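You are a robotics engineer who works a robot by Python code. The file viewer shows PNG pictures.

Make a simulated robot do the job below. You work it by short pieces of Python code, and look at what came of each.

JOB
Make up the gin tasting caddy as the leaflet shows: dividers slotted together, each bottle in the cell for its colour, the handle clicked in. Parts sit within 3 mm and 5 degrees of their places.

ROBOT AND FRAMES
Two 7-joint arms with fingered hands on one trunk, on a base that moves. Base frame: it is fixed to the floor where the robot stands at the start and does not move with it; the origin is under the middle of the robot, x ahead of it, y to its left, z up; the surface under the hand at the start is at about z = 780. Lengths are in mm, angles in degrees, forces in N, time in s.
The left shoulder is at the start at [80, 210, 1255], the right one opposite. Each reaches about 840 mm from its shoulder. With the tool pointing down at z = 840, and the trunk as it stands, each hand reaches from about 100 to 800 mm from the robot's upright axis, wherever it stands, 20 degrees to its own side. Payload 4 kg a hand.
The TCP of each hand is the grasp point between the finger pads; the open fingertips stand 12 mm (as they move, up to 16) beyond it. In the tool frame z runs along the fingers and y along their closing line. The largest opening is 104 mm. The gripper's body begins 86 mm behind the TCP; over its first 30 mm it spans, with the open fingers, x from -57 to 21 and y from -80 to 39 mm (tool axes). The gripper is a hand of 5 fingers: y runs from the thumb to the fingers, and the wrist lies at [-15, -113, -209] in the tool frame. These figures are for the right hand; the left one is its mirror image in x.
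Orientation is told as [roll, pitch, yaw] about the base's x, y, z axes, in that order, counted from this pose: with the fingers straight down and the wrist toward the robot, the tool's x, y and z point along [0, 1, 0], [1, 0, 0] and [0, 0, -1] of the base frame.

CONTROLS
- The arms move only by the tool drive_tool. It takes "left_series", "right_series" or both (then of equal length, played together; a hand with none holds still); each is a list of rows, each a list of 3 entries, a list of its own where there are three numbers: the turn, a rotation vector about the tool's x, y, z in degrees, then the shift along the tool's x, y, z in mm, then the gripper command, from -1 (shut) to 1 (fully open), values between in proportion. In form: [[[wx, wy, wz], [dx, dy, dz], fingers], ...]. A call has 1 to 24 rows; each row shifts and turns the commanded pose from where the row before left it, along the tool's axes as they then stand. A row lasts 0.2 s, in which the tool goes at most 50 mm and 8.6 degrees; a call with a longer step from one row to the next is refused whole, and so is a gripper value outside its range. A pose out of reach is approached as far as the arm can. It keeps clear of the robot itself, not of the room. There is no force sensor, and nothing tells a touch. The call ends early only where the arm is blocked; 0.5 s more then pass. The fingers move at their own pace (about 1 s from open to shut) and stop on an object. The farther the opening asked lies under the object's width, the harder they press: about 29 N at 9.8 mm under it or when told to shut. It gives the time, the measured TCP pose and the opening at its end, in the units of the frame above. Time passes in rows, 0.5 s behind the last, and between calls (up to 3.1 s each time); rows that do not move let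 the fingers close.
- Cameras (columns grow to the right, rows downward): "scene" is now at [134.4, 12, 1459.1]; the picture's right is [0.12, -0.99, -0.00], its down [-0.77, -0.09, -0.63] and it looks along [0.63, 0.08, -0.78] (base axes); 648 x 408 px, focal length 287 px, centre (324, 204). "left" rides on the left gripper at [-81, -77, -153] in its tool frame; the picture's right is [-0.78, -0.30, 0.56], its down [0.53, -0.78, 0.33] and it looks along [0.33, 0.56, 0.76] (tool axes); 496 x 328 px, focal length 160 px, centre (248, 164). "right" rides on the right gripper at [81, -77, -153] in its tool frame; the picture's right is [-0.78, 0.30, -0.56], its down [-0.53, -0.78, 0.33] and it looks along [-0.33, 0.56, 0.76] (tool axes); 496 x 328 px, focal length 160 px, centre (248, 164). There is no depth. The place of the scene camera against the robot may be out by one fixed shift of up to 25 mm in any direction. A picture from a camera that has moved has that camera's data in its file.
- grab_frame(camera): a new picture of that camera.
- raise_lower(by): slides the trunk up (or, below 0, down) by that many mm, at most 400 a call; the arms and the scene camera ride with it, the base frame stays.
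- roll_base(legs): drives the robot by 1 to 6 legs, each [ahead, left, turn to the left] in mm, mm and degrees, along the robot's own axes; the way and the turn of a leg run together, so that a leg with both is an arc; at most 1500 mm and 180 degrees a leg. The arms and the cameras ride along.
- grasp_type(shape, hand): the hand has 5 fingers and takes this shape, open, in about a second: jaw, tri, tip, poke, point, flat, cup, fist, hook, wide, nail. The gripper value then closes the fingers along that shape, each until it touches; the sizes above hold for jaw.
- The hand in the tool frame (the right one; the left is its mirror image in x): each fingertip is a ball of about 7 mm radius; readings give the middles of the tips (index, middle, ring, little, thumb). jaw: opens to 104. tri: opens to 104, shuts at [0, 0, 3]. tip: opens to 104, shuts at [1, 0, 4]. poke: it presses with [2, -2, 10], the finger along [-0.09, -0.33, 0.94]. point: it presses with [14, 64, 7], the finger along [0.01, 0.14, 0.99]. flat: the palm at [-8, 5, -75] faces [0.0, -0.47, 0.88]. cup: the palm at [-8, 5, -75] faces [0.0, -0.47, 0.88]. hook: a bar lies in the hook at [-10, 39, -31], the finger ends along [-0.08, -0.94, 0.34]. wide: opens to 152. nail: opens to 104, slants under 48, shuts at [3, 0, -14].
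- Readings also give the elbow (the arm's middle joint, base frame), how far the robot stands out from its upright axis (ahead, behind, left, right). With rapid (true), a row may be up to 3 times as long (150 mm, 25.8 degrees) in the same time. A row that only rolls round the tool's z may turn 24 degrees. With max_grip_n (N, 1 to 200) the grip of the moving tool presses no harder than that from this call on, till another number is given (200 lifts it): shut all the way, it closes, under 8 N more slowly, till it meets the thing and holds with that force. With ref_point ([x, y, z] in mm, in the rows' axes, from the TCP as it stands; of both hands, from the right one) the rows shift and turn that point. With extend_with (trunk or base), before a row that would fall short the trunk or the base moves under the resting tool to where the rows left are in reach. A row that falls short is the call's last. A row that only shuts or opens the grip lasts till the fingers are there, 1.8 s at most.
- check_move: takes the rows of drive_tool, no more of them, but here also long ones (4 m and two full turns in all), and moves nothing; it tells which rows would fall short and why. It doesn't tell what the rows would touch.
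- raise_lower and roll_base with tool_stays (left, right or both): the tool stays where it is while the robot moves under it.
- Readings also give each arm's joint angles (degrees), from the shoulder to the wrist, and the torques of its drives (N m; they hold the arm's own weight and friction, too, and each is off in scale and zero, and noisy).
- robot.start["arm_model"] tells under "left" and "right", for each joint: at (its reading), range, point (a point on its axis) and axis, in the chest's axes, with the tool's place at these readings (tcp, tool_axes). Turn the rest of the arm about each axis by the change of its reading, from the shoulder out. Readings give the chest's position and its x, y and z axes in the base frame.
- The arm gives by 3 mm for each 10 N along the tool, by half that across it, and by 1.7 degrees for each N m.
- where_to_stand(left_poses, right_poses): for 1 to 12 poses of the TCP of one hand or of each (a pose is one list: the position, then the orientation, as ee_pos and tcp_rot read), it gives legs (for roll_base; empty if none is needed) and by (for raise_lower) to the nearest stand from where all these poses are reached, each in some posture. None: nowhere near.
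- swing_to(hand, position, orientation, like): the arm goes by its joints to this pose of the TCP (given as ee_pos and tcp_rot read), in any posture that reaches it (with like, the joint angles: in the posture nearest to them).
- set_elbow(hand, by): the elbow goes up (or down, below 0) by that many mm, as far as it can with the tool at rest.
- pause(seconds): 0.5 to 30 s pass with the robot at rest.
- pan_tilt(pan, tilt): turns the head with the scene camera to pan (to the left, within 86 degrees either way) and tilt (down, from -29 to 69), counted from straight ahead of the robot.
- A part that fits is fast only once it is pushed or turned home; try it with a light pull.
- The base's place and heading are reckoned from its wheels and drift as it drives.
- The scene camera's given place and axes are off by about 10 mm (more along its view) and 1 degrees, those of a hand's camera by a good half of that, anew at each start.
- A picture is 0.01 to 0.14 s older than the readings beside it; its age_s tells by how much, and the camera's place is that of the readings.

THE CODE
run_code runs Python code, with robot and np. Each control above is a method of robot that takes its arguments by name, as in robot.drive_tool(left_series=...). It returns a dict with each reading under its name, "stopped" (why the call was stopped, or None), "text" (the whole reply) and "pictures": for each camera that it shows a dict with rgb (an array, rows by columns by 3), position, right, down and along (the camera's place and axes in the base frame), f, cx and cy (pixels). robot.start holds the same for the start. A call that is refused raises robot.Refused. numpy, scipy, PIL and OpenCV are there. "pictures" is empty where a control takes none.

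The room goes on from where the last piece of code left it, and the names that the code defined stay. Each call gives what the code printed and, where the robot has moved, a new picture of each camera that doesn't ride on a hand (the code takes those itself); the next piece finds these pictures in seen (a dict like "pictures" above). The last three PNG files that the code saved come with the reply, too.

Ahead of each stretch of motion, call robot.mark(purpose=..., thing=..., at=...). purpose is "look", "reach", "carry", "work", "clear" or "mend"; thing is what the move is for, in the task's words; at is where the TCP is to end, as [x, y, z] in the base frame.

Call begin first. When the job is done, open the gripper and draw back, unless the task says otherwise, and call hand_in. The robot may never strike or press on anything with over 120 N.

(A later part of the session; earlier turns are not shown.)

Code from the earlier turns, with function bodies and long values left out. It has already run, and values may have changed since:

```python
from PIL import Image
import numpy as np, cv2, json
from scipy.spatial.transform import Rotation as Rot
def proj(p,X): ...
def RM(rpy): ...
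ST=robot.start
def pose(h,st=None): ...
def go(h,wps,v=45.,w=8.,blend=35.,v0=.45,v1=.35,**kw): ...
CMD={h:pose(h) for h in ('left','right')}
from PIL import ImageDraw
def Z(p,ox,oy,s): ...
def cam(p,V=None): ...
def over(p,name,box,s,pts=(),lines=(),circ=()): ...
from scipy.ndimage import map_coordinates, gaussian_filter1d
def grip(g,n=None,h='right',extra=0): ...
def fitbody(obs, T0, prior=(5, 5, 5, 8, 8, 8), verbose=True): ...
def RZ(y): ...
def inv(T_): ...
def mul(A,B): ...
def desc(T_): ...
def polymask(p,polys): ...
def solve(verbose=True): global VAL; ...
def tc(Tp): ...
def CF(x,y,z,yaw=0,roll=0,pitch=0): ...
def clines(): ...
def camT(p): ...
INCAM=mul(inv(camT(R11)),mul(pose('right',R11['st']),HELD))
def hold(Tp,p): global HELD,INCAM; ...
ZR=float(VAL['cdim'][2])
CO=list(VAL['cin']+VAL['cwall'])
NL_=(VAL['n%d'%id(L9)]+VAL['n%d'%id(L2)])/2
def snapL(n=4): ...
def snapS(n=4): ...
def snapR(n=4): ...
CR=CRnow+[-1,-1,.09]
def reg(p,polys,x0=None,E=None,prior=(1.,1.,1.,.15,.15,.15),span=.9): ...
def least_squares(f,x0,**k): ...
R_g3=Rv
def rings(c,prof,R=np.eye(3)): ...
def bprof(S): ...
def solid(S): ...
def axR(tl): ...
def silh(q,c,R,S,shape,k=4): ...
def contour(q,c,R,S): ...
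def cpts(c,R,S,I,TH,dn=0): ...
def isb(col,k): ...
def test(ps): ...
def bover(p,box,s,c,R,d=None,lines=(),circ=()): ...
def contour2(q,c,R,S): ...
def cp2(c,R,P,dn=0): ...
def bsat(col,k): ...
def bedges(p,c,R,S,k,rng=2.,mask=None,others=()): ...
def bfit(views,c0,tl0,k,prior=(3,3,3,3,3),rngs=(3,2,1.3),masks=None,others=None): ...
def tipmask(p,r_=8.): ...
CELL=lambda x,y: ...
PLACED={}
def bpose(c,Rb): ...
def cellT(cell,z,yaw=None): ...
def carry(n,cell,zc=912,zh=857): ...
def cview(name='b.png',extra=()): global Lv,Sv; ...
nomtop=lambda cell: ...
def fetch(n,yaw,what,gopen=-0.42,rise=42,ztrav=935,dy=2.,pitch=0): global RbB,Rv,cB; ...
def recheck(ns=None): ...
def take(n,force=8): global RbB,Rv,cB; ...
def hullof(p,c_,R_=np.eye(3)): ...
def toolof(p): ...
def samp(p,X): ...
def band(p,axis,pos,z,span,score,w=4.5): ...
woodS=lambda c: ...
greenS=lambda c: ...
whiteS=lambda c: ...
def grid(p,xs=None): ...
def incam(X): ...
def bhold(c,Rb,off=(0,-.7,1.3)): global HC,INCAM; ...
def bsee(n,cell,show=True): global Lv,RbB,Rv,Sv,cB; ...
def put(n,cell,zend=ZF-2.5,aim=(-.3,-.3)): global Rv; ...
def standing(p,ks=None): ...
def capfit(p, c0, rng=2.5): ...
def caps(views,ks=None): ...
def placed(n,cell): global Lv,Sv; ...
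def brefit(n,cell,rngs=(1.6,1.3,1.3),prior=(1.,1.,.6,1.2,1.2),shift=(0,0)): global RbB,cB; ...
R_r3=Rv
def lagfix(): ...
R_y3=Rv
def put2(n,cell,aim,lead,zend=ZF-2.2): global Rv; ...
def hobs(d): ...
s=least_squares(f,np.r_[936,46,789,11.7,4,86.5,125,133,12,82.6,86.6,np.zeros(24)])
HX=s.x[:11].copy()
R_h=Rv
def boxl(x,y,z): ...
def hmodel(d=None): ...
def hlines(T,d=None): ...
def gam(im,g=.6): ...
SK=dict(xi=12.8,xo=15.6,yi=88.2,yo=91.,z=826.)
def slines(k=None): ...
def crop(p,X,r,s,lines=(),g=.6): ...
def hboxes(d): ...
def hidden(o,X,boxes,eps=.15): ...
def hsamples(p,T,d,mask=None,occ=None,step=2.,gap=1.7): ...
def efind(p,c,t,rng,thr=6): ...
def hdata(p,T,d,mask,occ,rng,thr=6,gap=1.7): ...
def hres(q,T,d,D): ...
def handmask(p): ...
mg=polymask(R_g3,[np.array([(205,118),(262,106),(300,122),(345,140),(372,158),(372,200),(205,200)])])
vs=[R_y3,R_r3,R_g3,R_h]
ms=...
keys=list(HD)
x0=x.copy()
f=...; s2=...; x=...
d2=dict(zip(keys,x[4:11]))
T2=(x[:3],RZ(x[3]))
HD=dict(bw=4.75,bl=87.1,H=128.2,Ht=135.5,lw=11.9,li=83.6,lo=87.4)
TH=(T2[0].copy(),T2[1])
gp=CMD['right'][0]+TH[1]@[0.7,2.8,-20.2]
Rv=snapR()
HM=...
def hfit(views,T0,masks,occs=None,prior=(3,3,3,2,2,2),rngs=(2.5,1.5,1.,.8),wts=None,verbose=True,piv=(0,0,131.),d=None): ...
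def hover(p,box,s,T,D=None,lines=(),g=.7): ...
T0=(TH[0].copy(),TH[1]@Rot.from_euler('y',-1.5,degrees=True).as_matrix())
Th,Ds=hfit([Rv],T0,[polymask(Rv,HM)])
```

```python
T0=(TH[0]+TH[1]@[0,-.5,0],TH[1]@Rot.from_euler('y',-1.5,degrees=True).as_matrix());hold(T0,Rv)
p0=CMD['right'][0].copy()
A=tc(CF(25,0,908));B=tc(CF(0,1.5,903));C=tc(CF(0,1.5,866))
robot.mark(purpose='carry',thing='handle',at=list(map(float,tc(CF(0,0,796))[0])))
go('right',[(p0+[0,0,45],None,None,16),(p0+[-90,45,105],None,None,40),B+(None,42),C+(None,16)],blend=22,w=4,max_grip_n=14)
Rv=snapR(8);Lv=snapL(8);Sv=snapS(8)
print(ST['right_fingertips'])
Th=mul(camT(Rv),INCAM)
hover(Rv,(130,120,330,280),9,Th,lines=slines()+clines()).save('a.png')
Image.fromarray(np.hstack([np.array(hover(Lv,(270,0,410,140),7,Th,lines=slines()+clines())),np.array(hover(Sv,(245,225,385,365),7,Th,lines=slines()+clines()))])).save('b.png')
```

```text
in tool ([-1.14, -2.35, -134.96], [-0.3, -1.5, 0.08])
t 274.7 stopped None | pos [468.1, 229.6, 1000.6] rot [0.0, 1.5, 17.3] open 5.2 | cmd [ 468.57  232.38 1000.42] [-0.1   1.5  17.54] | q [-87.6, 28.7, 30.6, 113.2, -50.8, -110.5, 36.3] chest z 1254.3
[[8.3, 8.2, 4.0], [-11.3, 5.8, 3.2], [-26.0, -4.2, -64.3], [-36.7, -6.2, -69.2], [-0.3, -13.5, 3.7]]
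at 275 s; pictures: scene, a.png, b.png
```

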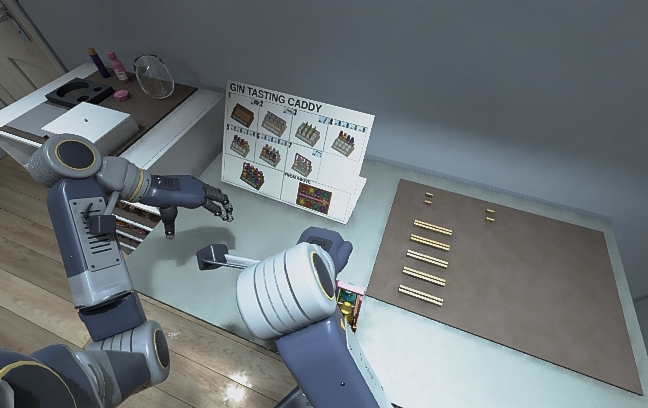

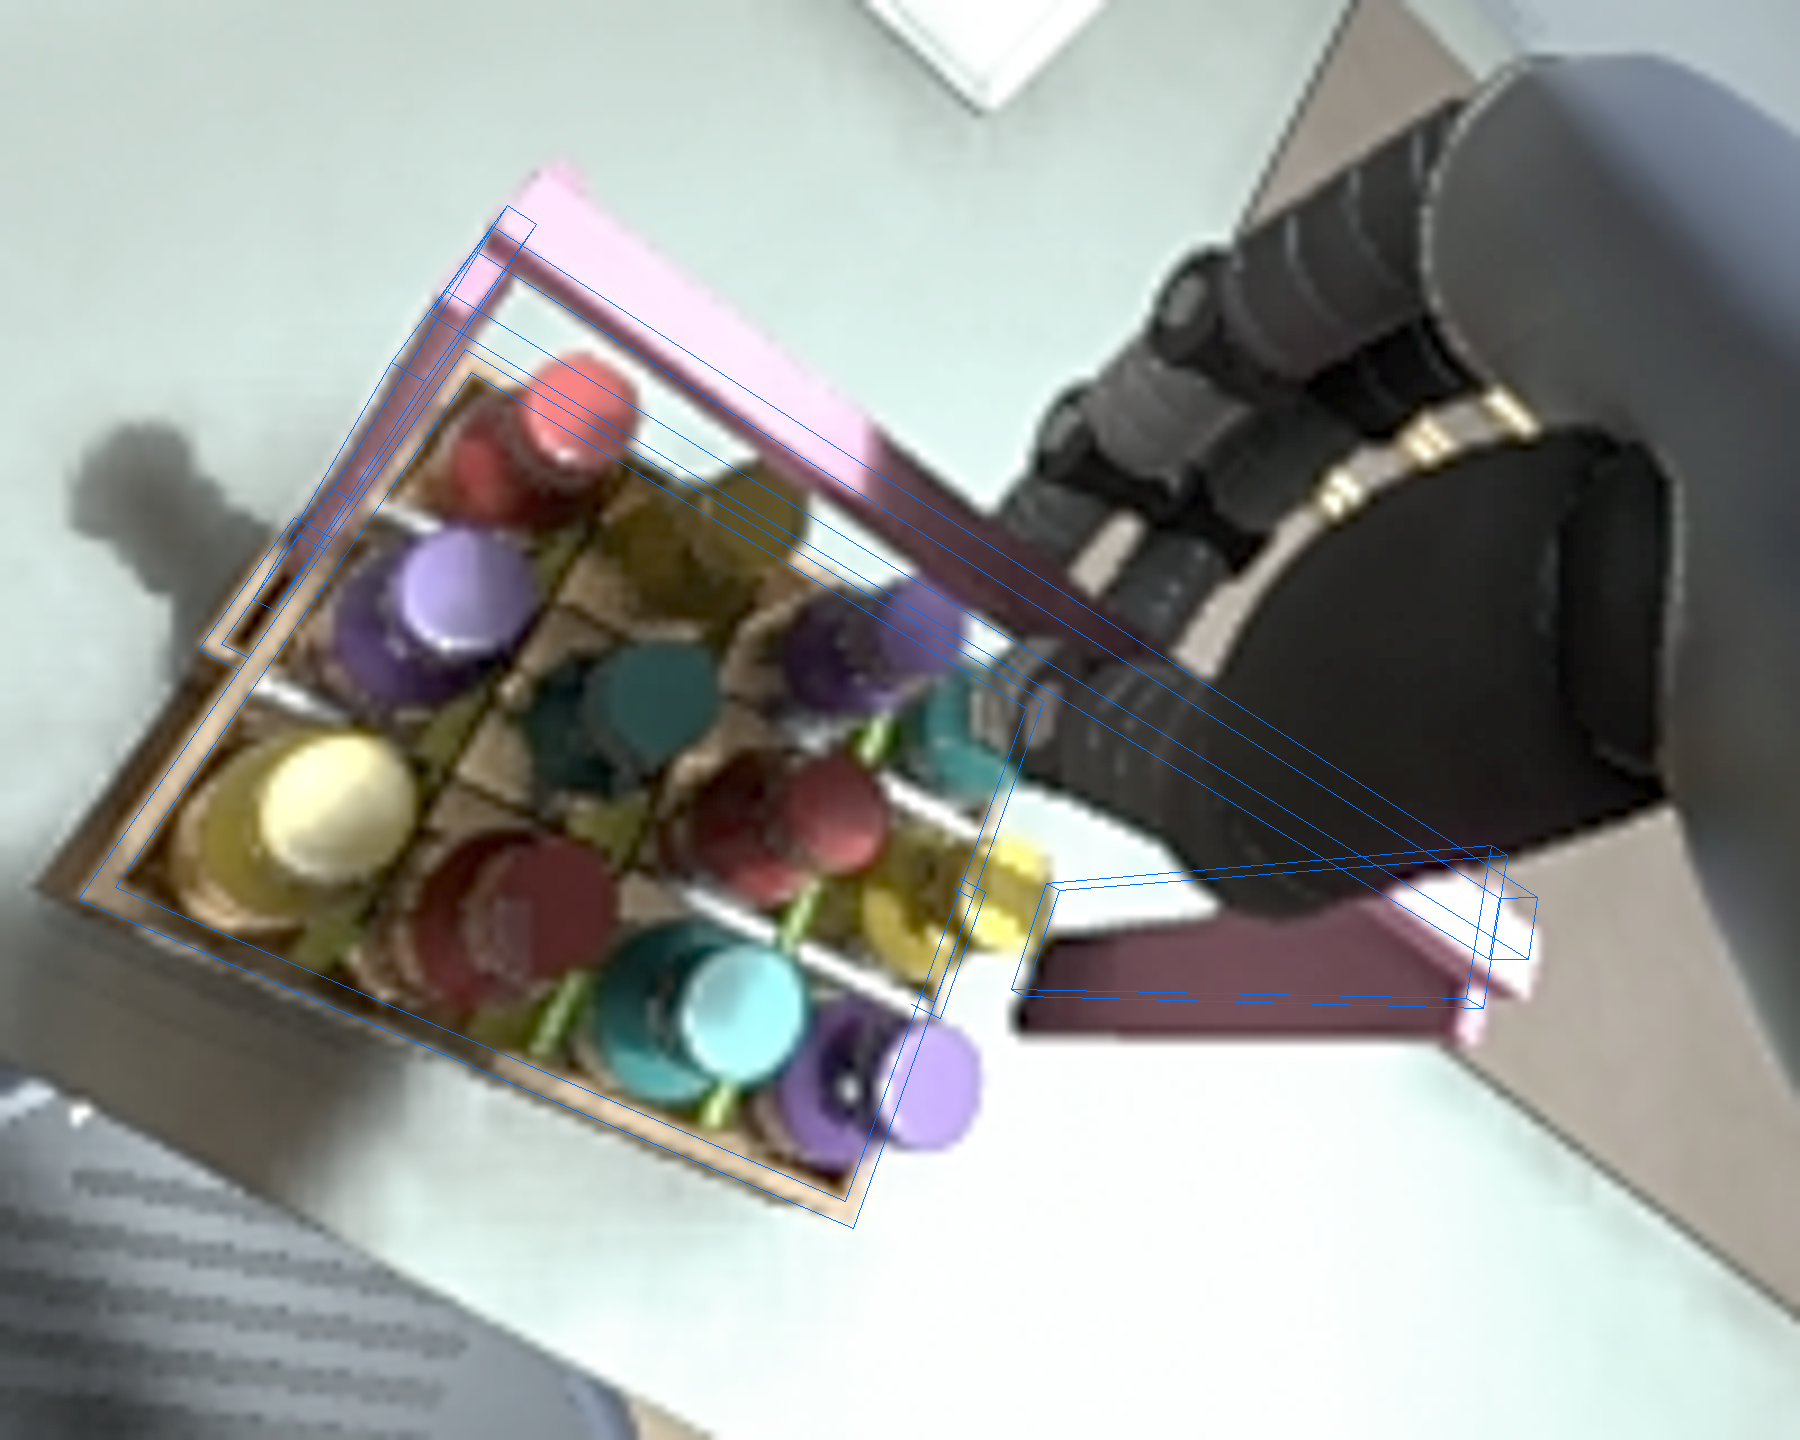

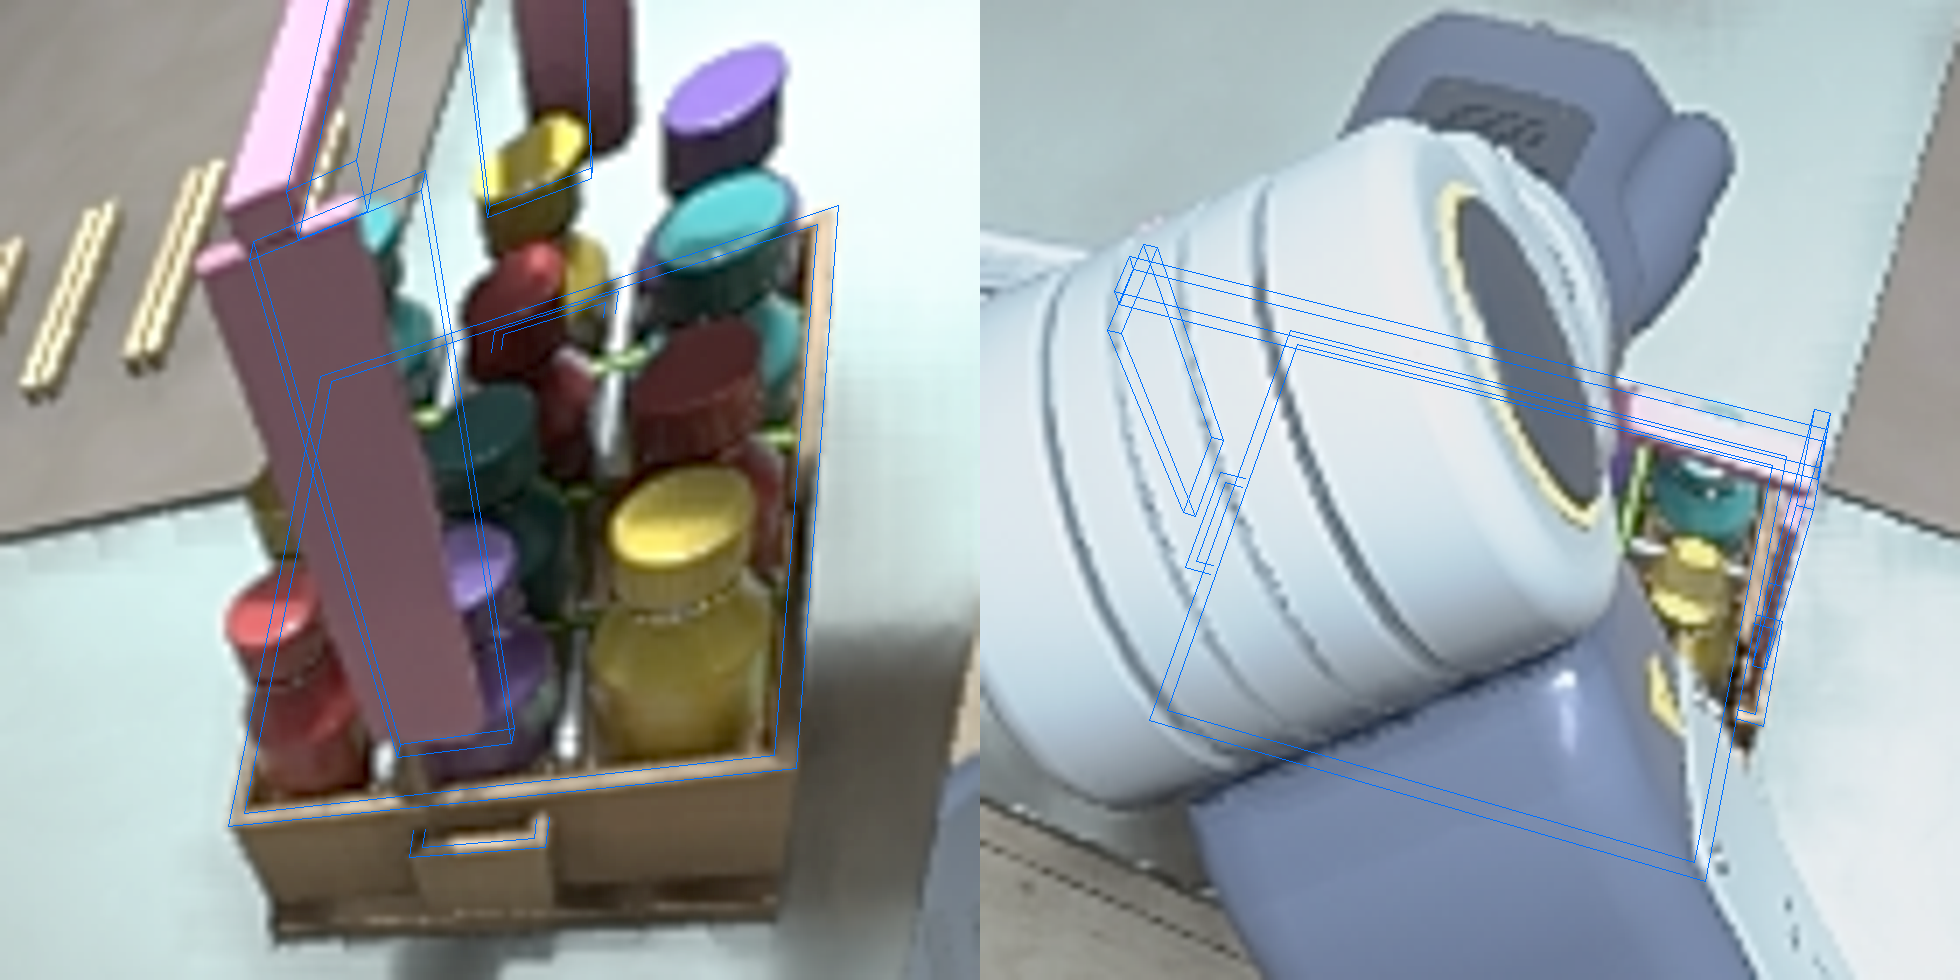

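```python
import cv2
def silmask(p,T,d=None,grow=0,S=8):
    d=d or HD;q=cam(p);Hh,Ww=p['rgb'].shape[:2];m=np.zeros((Hh*S,Ww*S),np.uint8)
    for lo,hi in hboxes(d):
        X=np.array([[a,b,c] for a in(lo[0],hi[0]) for b in(lo[1],hi[1]) for c in(lo[2],hi[2])]);U=proj(q,T[0]+X@T[1].T)*S-.5
        cv2.fillConvexPoly(m,cv2.convexHull(np.int32(np.round(U*16))),1,shift=4)
    return m
def hhulls(p,T,grow=1.5):
    q=cam(p);L=[]
    for lo,hi in hboxes(HD):
        lo=lo-grow;hi=hi+grow;X=np.array([[a,b,c] for a in(lo[0],hi[0]) for b in(lo[1],hi[1]) for c in(lo[2],hi[2])]);L.append(cv2.convexHull(np.float32(proj(q,T[0]+X@T[1].T)))[:,0])
    return L
def hsamples(p,T,d,mask=None,occ=None,step=2.,gap=1.7):
    q=cam(p);o=(q['position']-T[0])@T[1];M=hmodel(d);S=[];sm=silmask(p,T,d)
    for i,(A,B) in enumerate(M):
        a,b=proj(q,T[0]+np.array([A,B])@T[1].T)
        if min((T[0]+np.array([A,B])@T[1].T-q['position'])@q['along'])<5: continue
        Lp=np.linalg.norm(b-a);n=max(3,int(min(Lp,400)/.5));s_=(np.arange(n)+.5)/n;X=A+(B-A)*s_[:,None];v=~hidden(o,X,hboxes(d),.01);W=T[0]+X@T[1].T
        if occ is not None: v&=~occ(q['position'],W)
        U=proj(q,W);t=(b-a)/Lp
        ok_=v&(np.minimum(np.linalg.norm(U-a,axis=1),np.linalg.norm(U-b,axis=1))>1.2)
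        S.append((i,U[v],U[ok_][::int(step/.5)],t))
    out=[];Hh,Ww=p['rgb'].shape[:2]
    for i,Ua,U,t in S:
        oth=[x[1] for x in S if x[0]!=i and len(x[1]) and abs(x[3]@t)>.8];oth=np.vstack(oth) if oth else np.zeros((0,2));nn=np.array([-t[1],t[0]])
        for c in U:
            if not(3<c[0]<Ww-3 and 3<c[1]<Hh-3) or(mask is not None and mask[int(c[1]),int(c[0])]): continue
            sil=any(all(sm[int((c+k*e*nn)[1]*8),int((c+k*e*nn)[0]*8)]==0 for e in(.25,1.5)) for k in(1,-1))
            if not sil and len(oth) and np.linalg.norm(oth-c,axis=1).min()<gap: continue
            out.append((i,c,t))
    return out
def botocc(o,W):
    h=np.zeros(len(W),bool);s_=np.linspace(0,1,120)[:,None,None];P=W+(o-W)*s_*.5
    for c in PLACED.values():
        r=np.linalg.norm(P[...,:2]-c[:2],axis=2);z=P[...,2]
        h|=(((r<13)&(z<c[2]+2))|((r<18)&(z<c[2]-24))).any(0)
    l=(P-np.r_[CR[:2],0])@RZ(CR[2])
    h|=((np.abs(l[...,0])<CO[0])&(np.abs(l[...,1])<CO[1]-.8)&(l[...,2]<ZR+1)).any(0)
    h|=(W[:,2]<SK['z']+1)
    return h
def regall(T):
    reg(Rv,HM+hhulls(Rv,T)+[hullof(Rv,o) for o in PLACED.values()],span=1.8)
    reg(Lv,hhulls(Lv,T)+[hullof(Lv,o) for o in PLACED.values()],x0=NL_,span=.9)
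def report(T):
    Tc=CF(0,0,0);l=mul(inv(Tc),T);print('handle in crate',desc(l),'| feet L',(l[0]+l[1]@[0,85.5,0]).round(2),'R',(l[0]+l[1]@[0,-85.5,0]).round(2),'bar',(l[0]+l[1]@[0,0,132]).round(2))
Rz_=Z(Rv,130,120,9);Lz=Z(Lv,270,0,7);d=HD
ob=[(Rz_(493,228),(-d['bw'],d['bl'],d['Ht'])),(Rz_(438,298),(-d['lw'],d['lo'],d['H'])),(Rz_(467,320),(-d['lw'],d['li'],d['H'])),(Rz_(1478,1047),(-d['lw'],-d['lo'],d['H'])),(Rz_(1530,1000),(-d['bw'],-d['bl'],d['Ht'])),(Rz_(1012,1030),(-d['lw'],-d['li'],0)),(Rz_(1045,938),(d['lw'],-d['li'],0)),
(Lz(197,275),(d['lw'],d['lo'],d['H'])),(Lz(357,218),(-d['lw'],d['lo'],d['H'])),(Lz(372,745),(d['lw'],d['lo'],0)),(Lz(483,730),(-d['lw'],d['lo'],0)),(Lz(633,143),(-d['lw'],-d['li'],0))]
Th=fitbody(ob,Th);regall(Th);Th=fitbody(ob,Th);report(Th)
Th,Ds=hfit([Rv,Lv],Th,[polymask(Rv,HM),None],[botocc,botocc],rngs=(1.3,1.,.8));report(Th)
def hshow(T,Ds=(None,None),g=.8):
    hover(Rv,(130,120,330,280),9,T,Ds[0],lines=slines()+clines(),g=g).save('a.png')
    hover(Lv,(285,0,395,135),12,T,Ds[1],lines=slines()+clines(),g=g).save('b.png')
hshow(Th,Ds)
```

```text
res [ 0.18  0.89 -0.37  0.44 -0.23  0.18  3.09  1.2   1.96  0.45 -1.14  1.37  1.39 -2.41 -0.34  0.29 -1.4   0.02  0.99  1.2   0.23  3.55  0.43  1.49] 
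sd [0.29, 0.3, 0.27, 0.11, 0.15, 0.11]
reg [0.07, 0.37, -0.04, -0.03, 0.0, -0.03] [(6, 0.15), (13, 0.19), (2, 0.03), (28, -0.0), (19, -0.11)]
reg [0.21, 0.0, 0.12, -0.02, 0.02, -0.01] [(2, -0.17), (1, 0.18), (4, -0.07), (1, 0.03), (38, -0.01), (4, -0.07)]
res [ 0.25  0.81 -0.26  0.3  -0.15  0.03  2.68  1.1   1.56  0.37 -1.17  1.14  1.41 -2.59 -0.08  0.23 -1.16  0.08  0.98  0.9   0.18  3.3   0.62  1.04] 
sd [0.3, 0.29, 0.27, 0.11, 0.15, 0.11]
handle in crate ([-1.29, -2.71, 866.8], [-1.41, 1.25, -5.13]) | feet L [  6.3   82.43 864.69] R [ -8.89 -87.84 868.9 ] bar [  1.87   0.27 998.73]
hfit dx [0.17 0.25 0.1  0.56 0.38 0.09] n [180, 140] med [0.22, 0.22] sd [0.08 0.07 0.13 0.06 0.06 0.04]
handle in crate ([-1.86, -1.12, 866.89], [-0.85, 1.64, -5.05]) | feet L [  5.62  84.05 865.62] R [ -9.34 -86.28 868.15] bar [  2.07   0.5  998.82]
at 275 s; pictures: a.png, b.png
```

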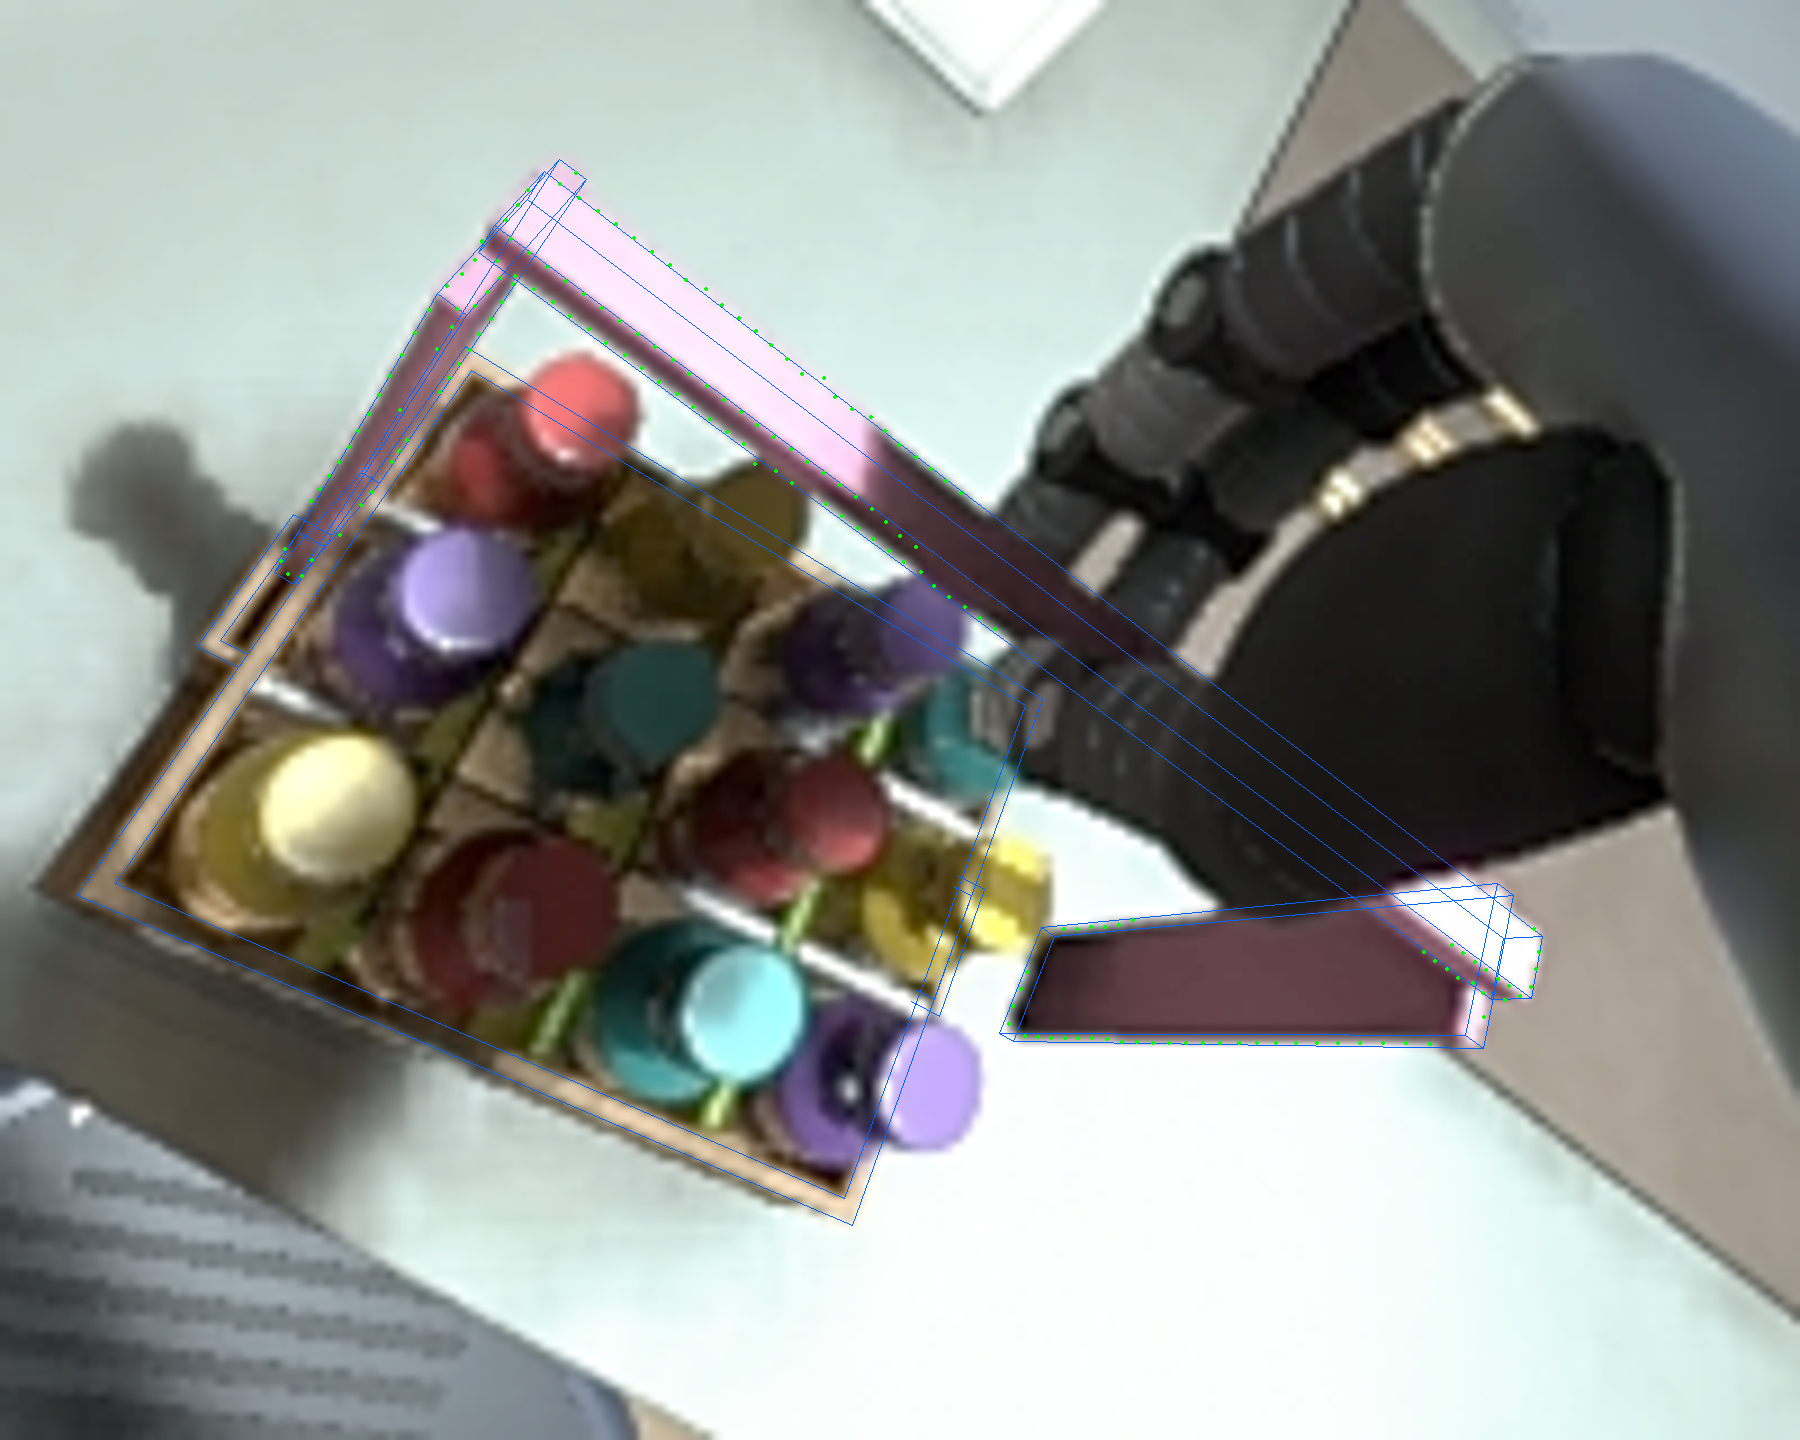

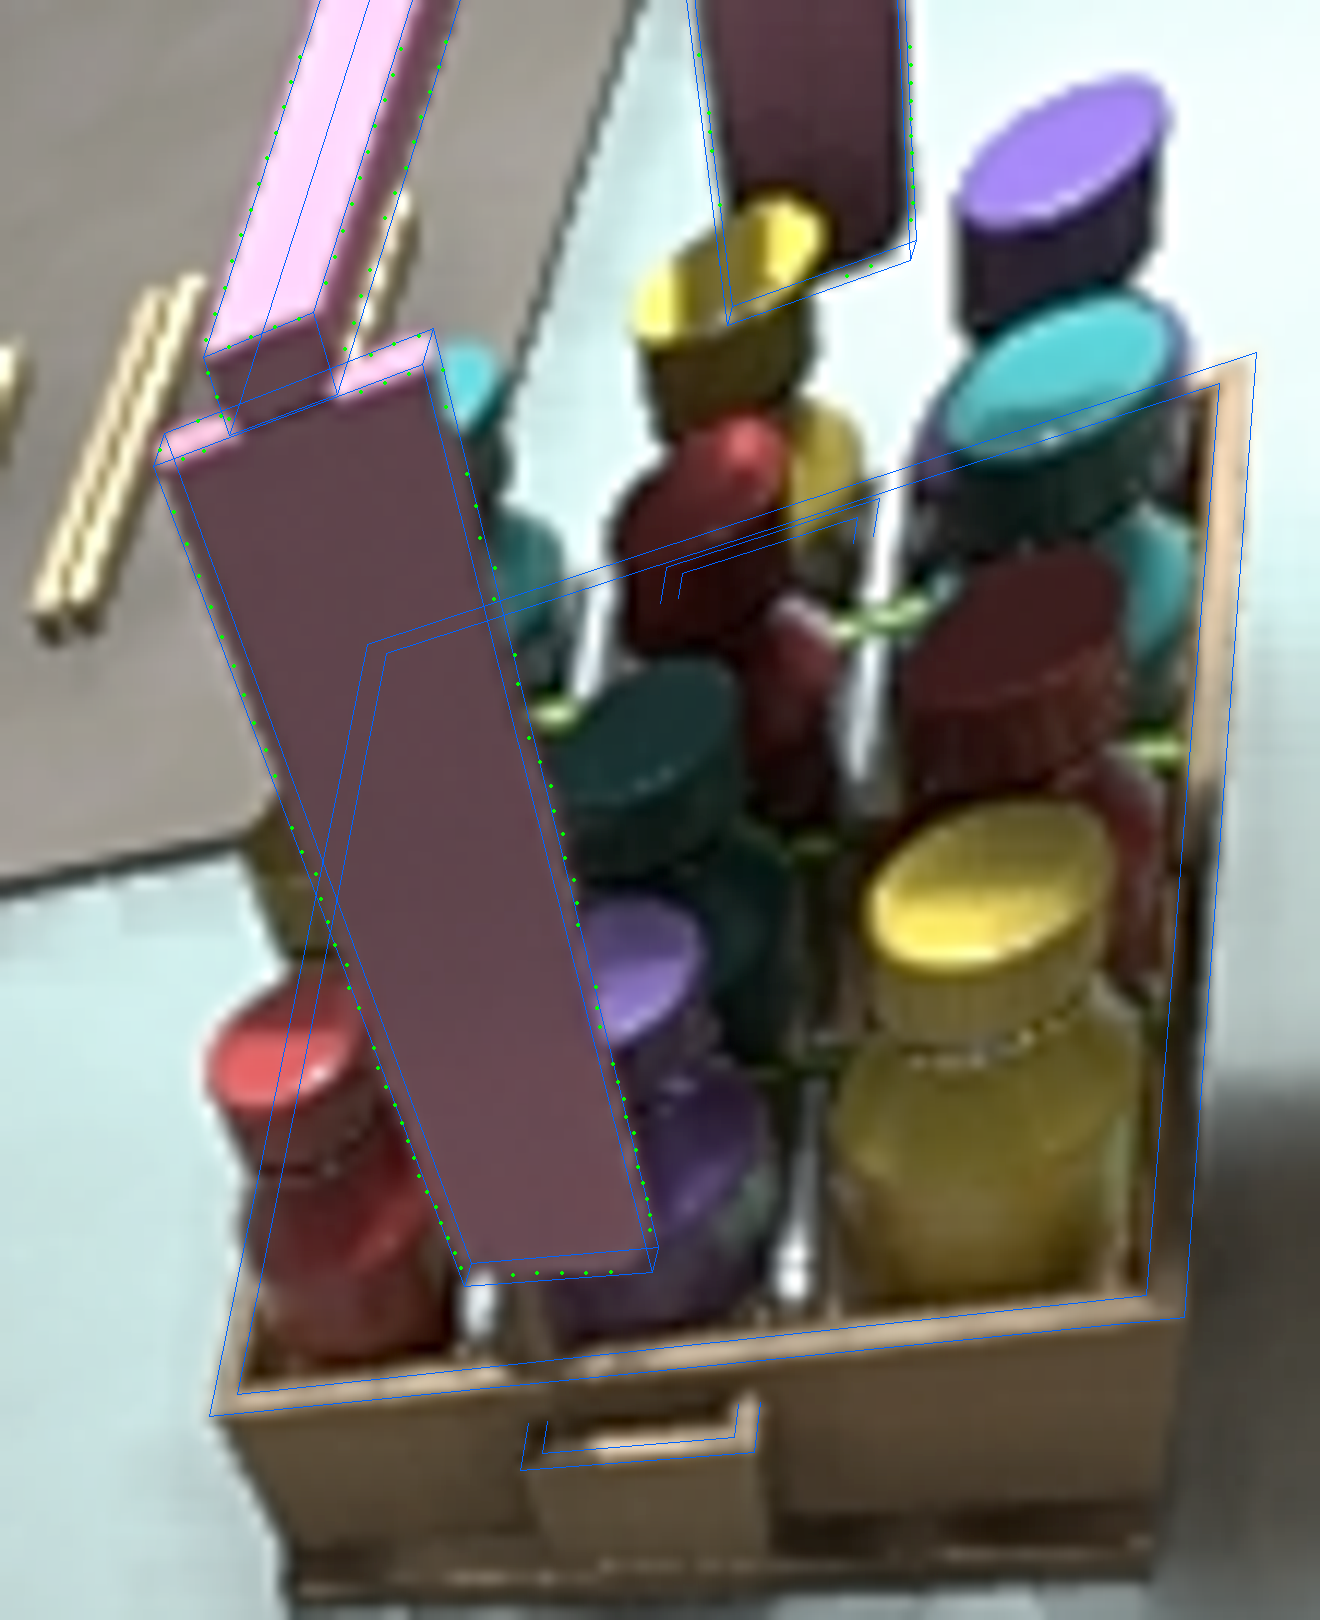

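```python
keys=list(HD);piv=np.array([0,0,131.])
def dimfit(views,T0,masks,occs,d0,pri=dict(bw=.3,bl=.5,H=3,Ht=3,lw=.3,li=.5,lo=.5)):
    qs=[cam(p) for p in views];x=np.r_[np.zeros(6),[d0[k] for k in keys]];x0=x.copy();sg=np.r_[3,3,3,2,2,2,[pri[k] for k in keys]]
    def Tx(x): return T0[0]+T0[1]@x[:3],T0[1]@Rot.from_rotvec(np.radians(x[3:6])).as_matrix()
    dd=lambda x:dict(zip(keys,x[6:]))
    for rng in(1.5,1.2,1.,.8):
        Ds=[hdata(p,Tx(x),dd(x),m,o,rng) for p,m,o in zip(views,masks,occs)]
        f=lambda x:np.r_[np.concatenate([hres(q,Tx(x),dd(x),D)/.3 for q,D in zip(qs,Ds)]),2*(x-x0)/sg]
        s=least_squares(f,x,loss='soft_l1');x=s.x
    print(x.round(2),'\n',np.sqrt(np.diag(np.linalg.inv(s.jac.T@s.jac))).round(2),[round(float(np.median(np.abs(hres(q,Tx(x),dd(x),D)))),2) for q,D in zip(qs,Ds)])
    return Tx(x),dd(x),Ds
T3,d3,Ds=dimfit([Rv,Lv],Th,[polymask(Rv,HM),None],[botocc,botocc],HD);report(T3);print(d3)
HD0=HD;HD=d3;hshow(T3,Ds)
for p,D in zip((Rv,Lv),Ds):
    r=hres(cam(p),T3,HD,D);print([(int(i),int((D[0]==i).sum()),round(float(np.median(r[D[0]==i])),2)) for i in np.unique(D[0])])
```

```text
[ -0.39   0.35   1.63   0.09   0.18  -0.05   4.85  86.84 126.78 133.49  11.69  83.58  87.21] 
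 [0.1  0.13 0.3  0.08 0.07 0.04 0.05 0.2  0.39 0.38 0.06 0.13 0.15] [0.2, 0.19]
handle in crate ([-2.17, -0.72, 868.52], [-0.76, 1.82, -5.1]) | feet L [  5.4   84.44 867.39] R [ -9.73 -85.87 869.66] bar [   2.16    0.65 1000.45]
{'bw': np.float64(4.84603335306922), 'bl': np.float64(86.84344556321986), 'H': np.float64(126.7847882768844), 'Ht': np.float64(133.489616800397), 'lw': np.float64(11.686542021615114), 'li': np.float64(83.58410742094328), 'lo': np.float64(87.21231681313964)}
[(1, 36, 0.27), (2, 1, 0.06), (3, 3, 0.42), (4, 32, -0.1), (5, 1, -0.35), (9, 3, 0.15), (10, 22, 0.03), (12, 4, 0.3), (14, 7, -0.54), (15, 3, 0.28), (16, 1, -0.52), (17, 15, 0.05), (20, 14, 0.06), (21, 4, -0.03), (22, 1, -0.21), (26, 24, -0.16), (27, 2, -0.43), (30, 4, 0.05), (33, 1, -0.78), (35, 6, 0.28)]
[(1, 12, 0.22), (4, 10, -0.19), (9, 4, 0.21), (10, 12, 0.13), (11, 2, 0.25), (14, 35, 0.11), (15, 5, -0.35), (18, 7, 0.04), (21, 5, -0.66), (22, 1, -0.21), (23, 34, -0.02), (26, 11, -0.09), (30, 2, 0.0), (35, 9, 0.39)]
at 275 s; pictures: a.png, b.png
```

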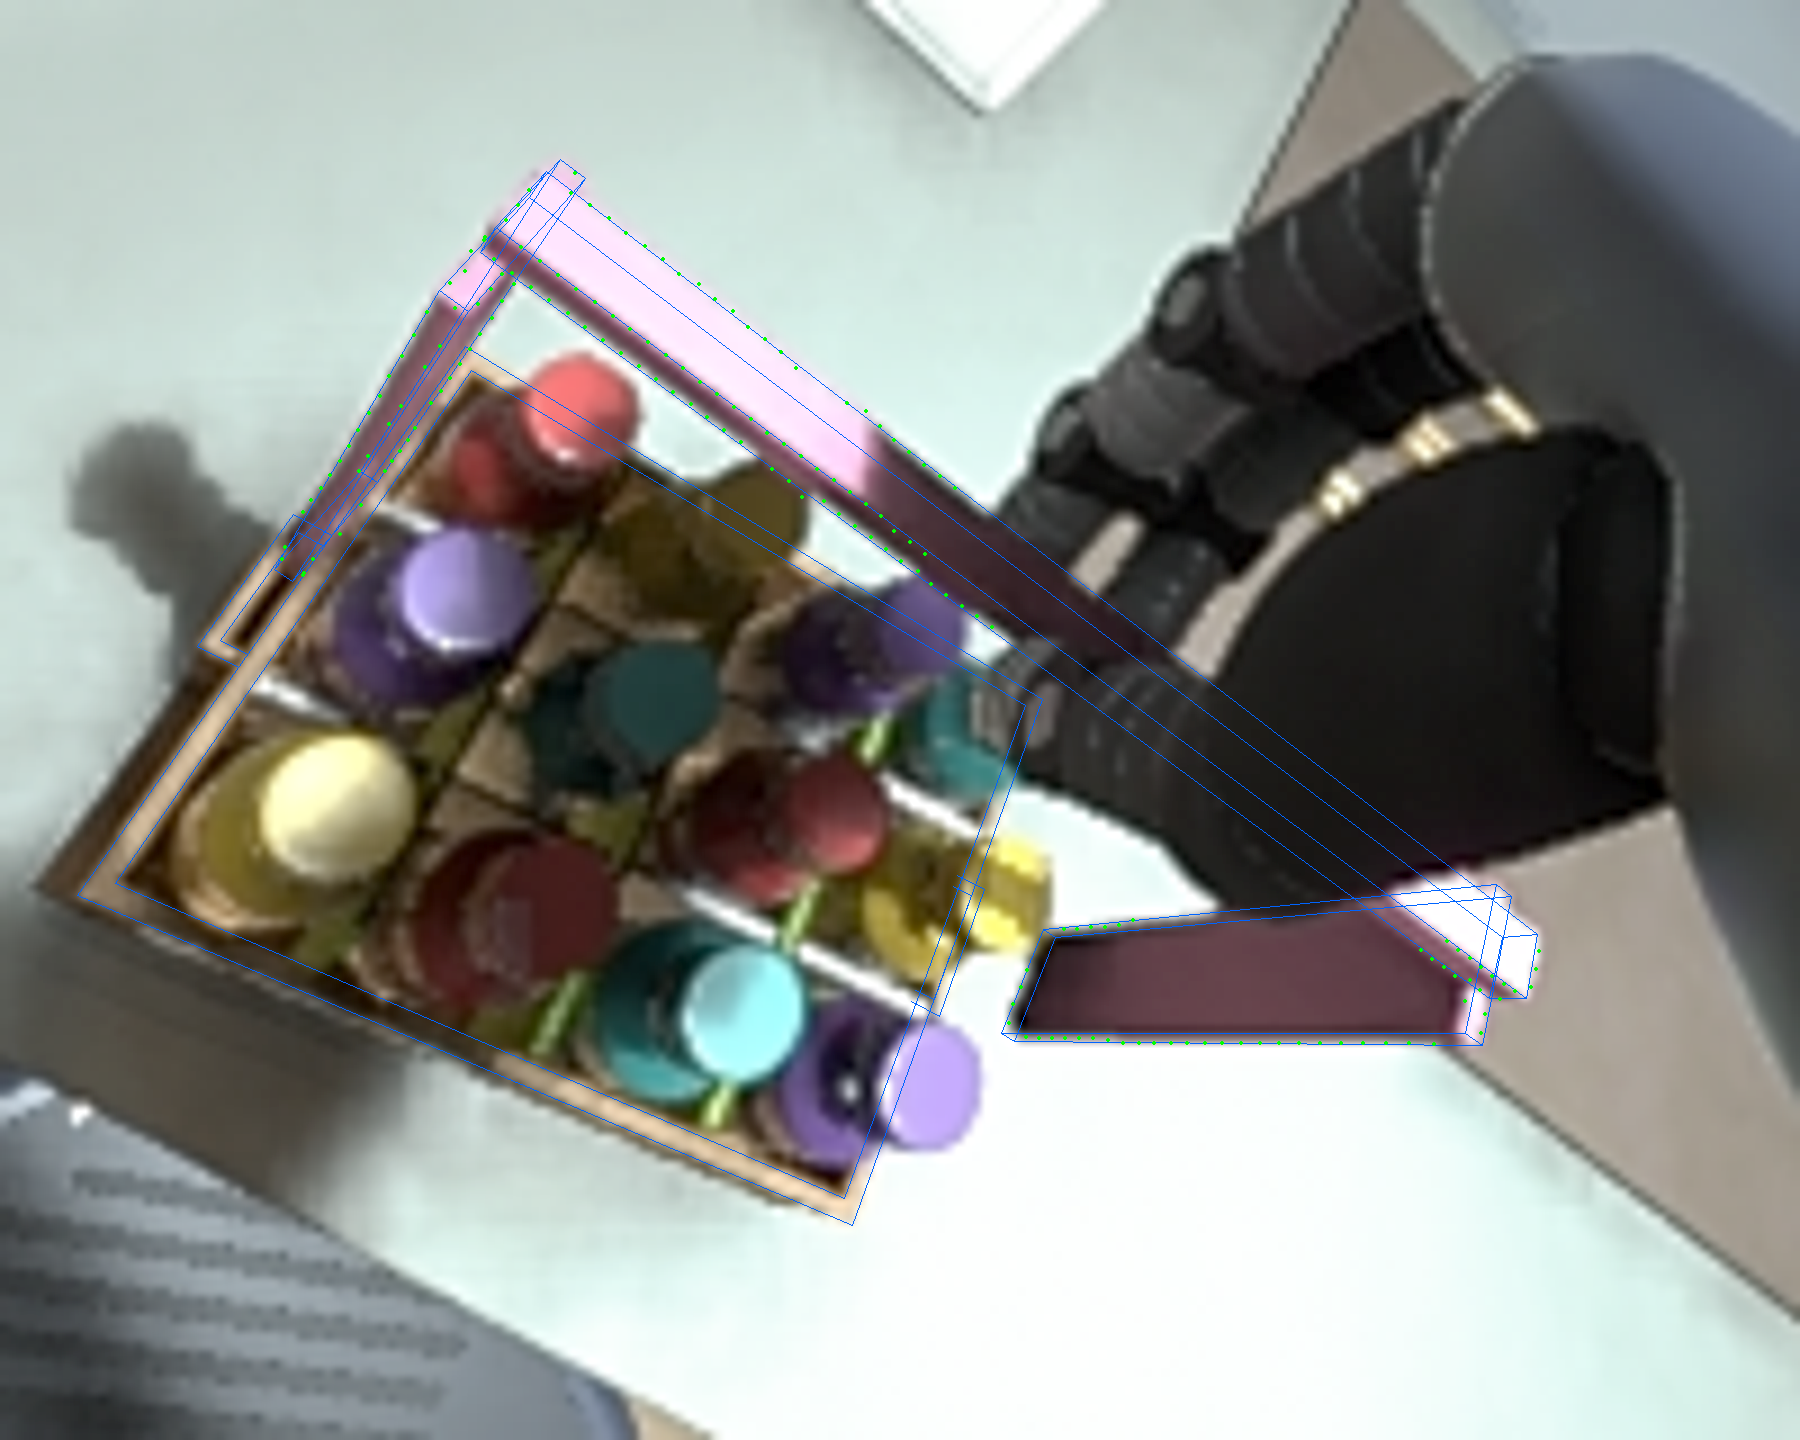

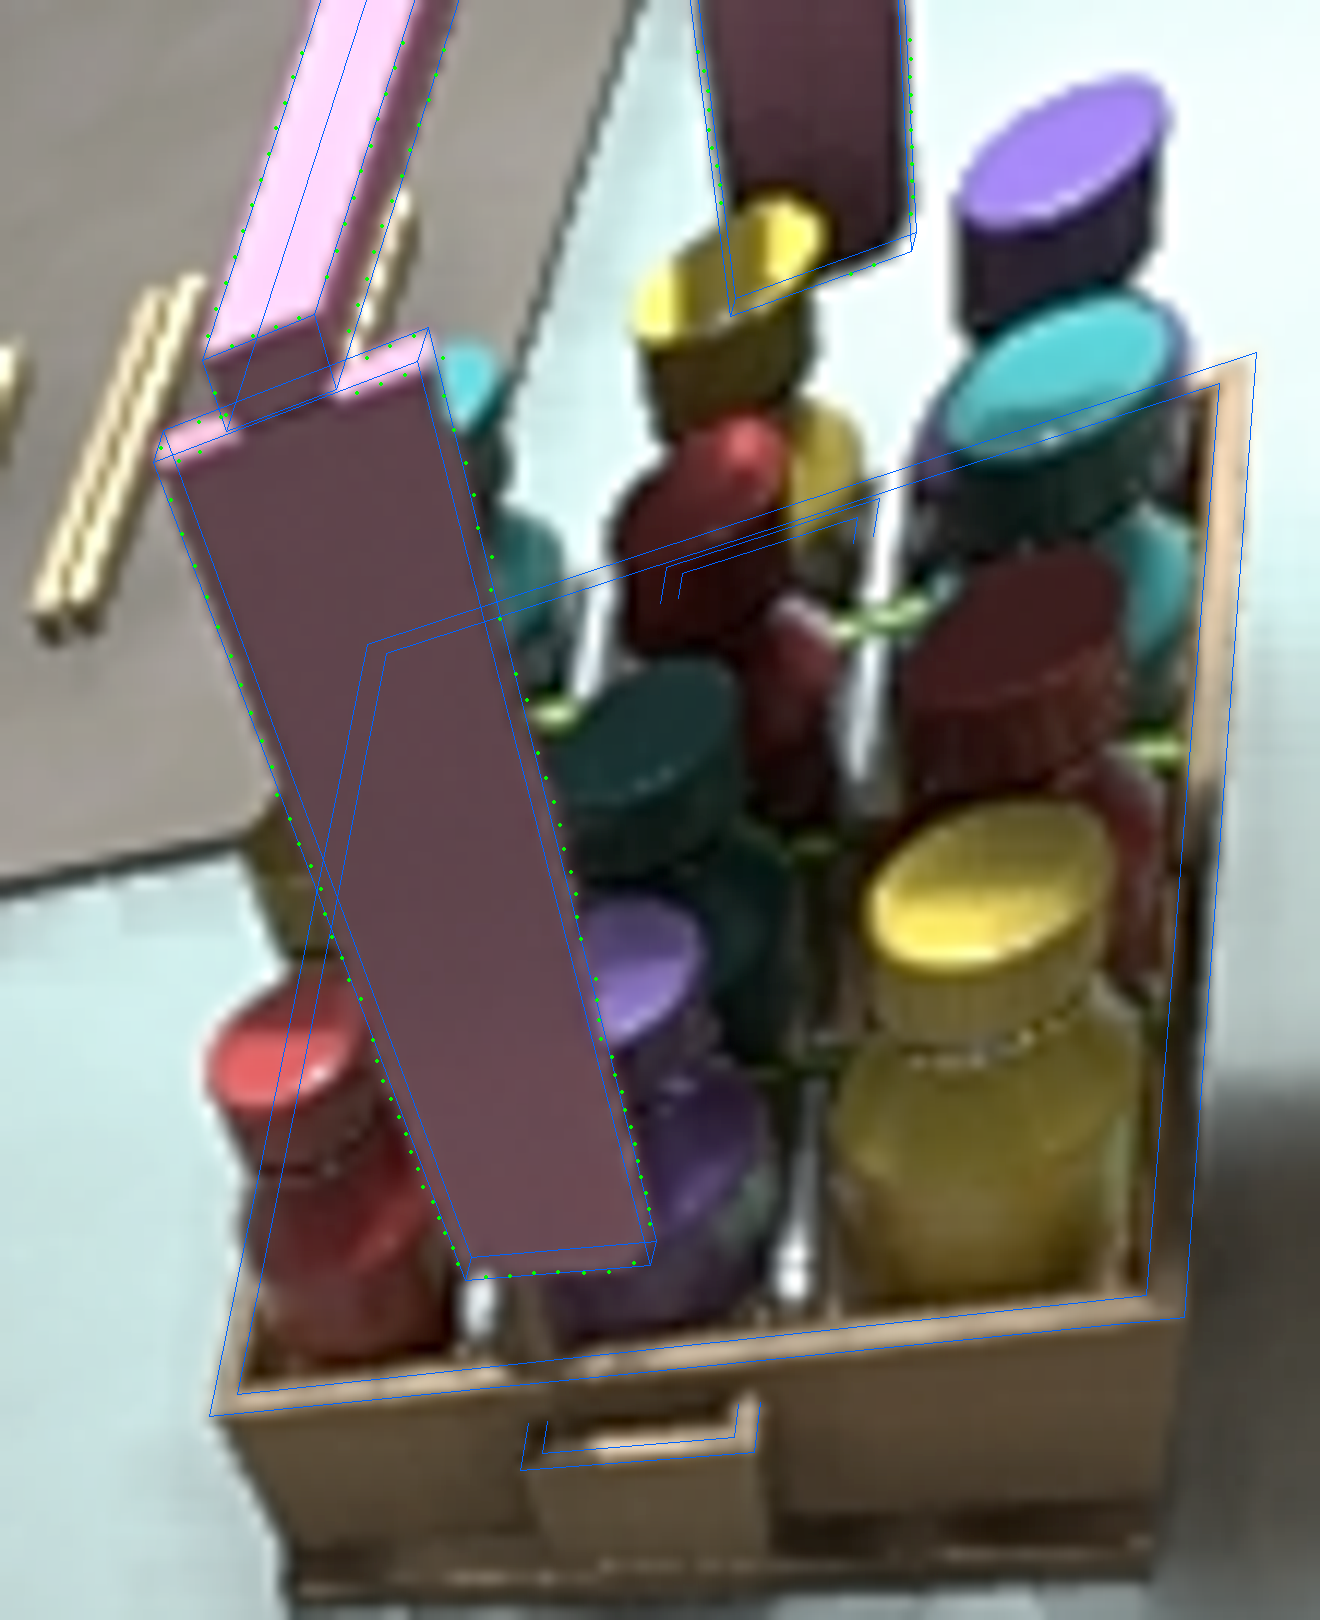

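```python
HD=dict(bw=4.85,bl=87.0,H=126.3,Ht=133.4,lw=11.85,li=83.5,lo=87.3)
Th,Ds=hfit([Rv,Lv],T3,[polymask(Rv,HM),None],[botocc,botocc],rngs=(1.,.8));report(Th);hold(Th,Rv)
def hsee(n=8,show=True,T=None,rngs=(2.,1.4,1.,.8)):
    global Rv,Lv,Sv,Th,Ds
    Rv=snapR(n);Lv=snapL(n);Th=T or mul(camT(Rv),INCAM);regall(Th)
    if T is None: Th=mul(camT(Rv),INCAM)
    print('as gripped:',end=' ');report(Th)
    Th,Ds=hfit([Rv,Lv],Th,[polymask(Rv,HM),None],[botocc,botocc],rngs=rngs);report(Th)
    print('true-cmd',(RZ(-CR[2])@(toolof(Rv)[0]-CMD['right'][0])).round(1),ST['right_fingertips'])
    if show: hshow(Th,Ds)
robot.mark(purpose='carry',thing='handle',at=list(map(float,tc(CF(0,0,796))[0])))
go('right',[tc(CF(0,.8,852,roll=-1.2))+(None,8),tc(CF(0,.8,842.5,roll=-1.2))+(None,7)],blend=4,w=2.5)
hsee()
```

```text
hfit dx [ 0.04 -0.04  0.2   0.02 -0.06  0.06] n [187, 148] med [0.21, 0.2] sd [0.07 0.07 0.12 0.05 0.06 0.03]
handle in crate ([-1.98, -0.72, 868.72], [-0.74, 1.76, -5.04]) | feet L [  5.49  84.45 867.62] R [ -9.45 -85.88 869.82] bar [   2.2     0.62 1000.65]
in tool ([-1.22, -2.9, -131.96], [-0.61, 0.26, -4.92])
t 276.0 stopped None | pos [465.7, 234.2, 974.0] rot [-0.6, -0.6, 22.5] open 5.6 | cmd [465.21 234.56 974.25] [-0.72 -0.21 22.58] | q [-89.4, 22.2, 30.6, 113.3, -46.0, -105.3, 38.7] chest z 1254.3
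reg [-0.37, 0.43, 0.01, -0.06, -0.03, 0.03] [(1, 0.01), (6, 0.12), (16, 0.2), (3, -0.09), (24, 0.02), (16, -0.15)]
reg [0.2, 0.08, 0.0, -0.03, 0.02, -0.02] [(2, -0.09), (1, 0.21), (4, -0.04), (1, 0.08), (38, -0.01), (4, -0.04)]
as gripped: handle in crate ([-0.04, 2.62, 842.92], [-0.96, -0.13, 0.03]) | feet L [ -0.08  88.11 841.48] R [  0.   -82.87 844.35] bar [ -0.34   4.83 974.9 ]
hfit dx [ 0.13 -0.43 -0.23  0.79 -0.31  0.85] n [151, 145] med [0.2, 0.18] sd [0.07 0.09 0.16 0.07 0.06 0.04]
handle in crate ([0.79, 4.01, 842.68], [-0.17, -0.43, 0.89]) | feet L [ -0.53  89.5  842.42] R [  2.11 -81.48 842.93] bar [ -0.21   4.38 974.67]
true-cmd [-0.  -2.   0.4] [[8.3, 8.2, 4.0], [-11.3, 5.8, 3.2], [-26.0, -4.2, -64.3], [-36.7, -6.2, -69.2], [-0.3, -13.5, 3.7]]
at 276 s; pictures: scene, a.png, b.png
```

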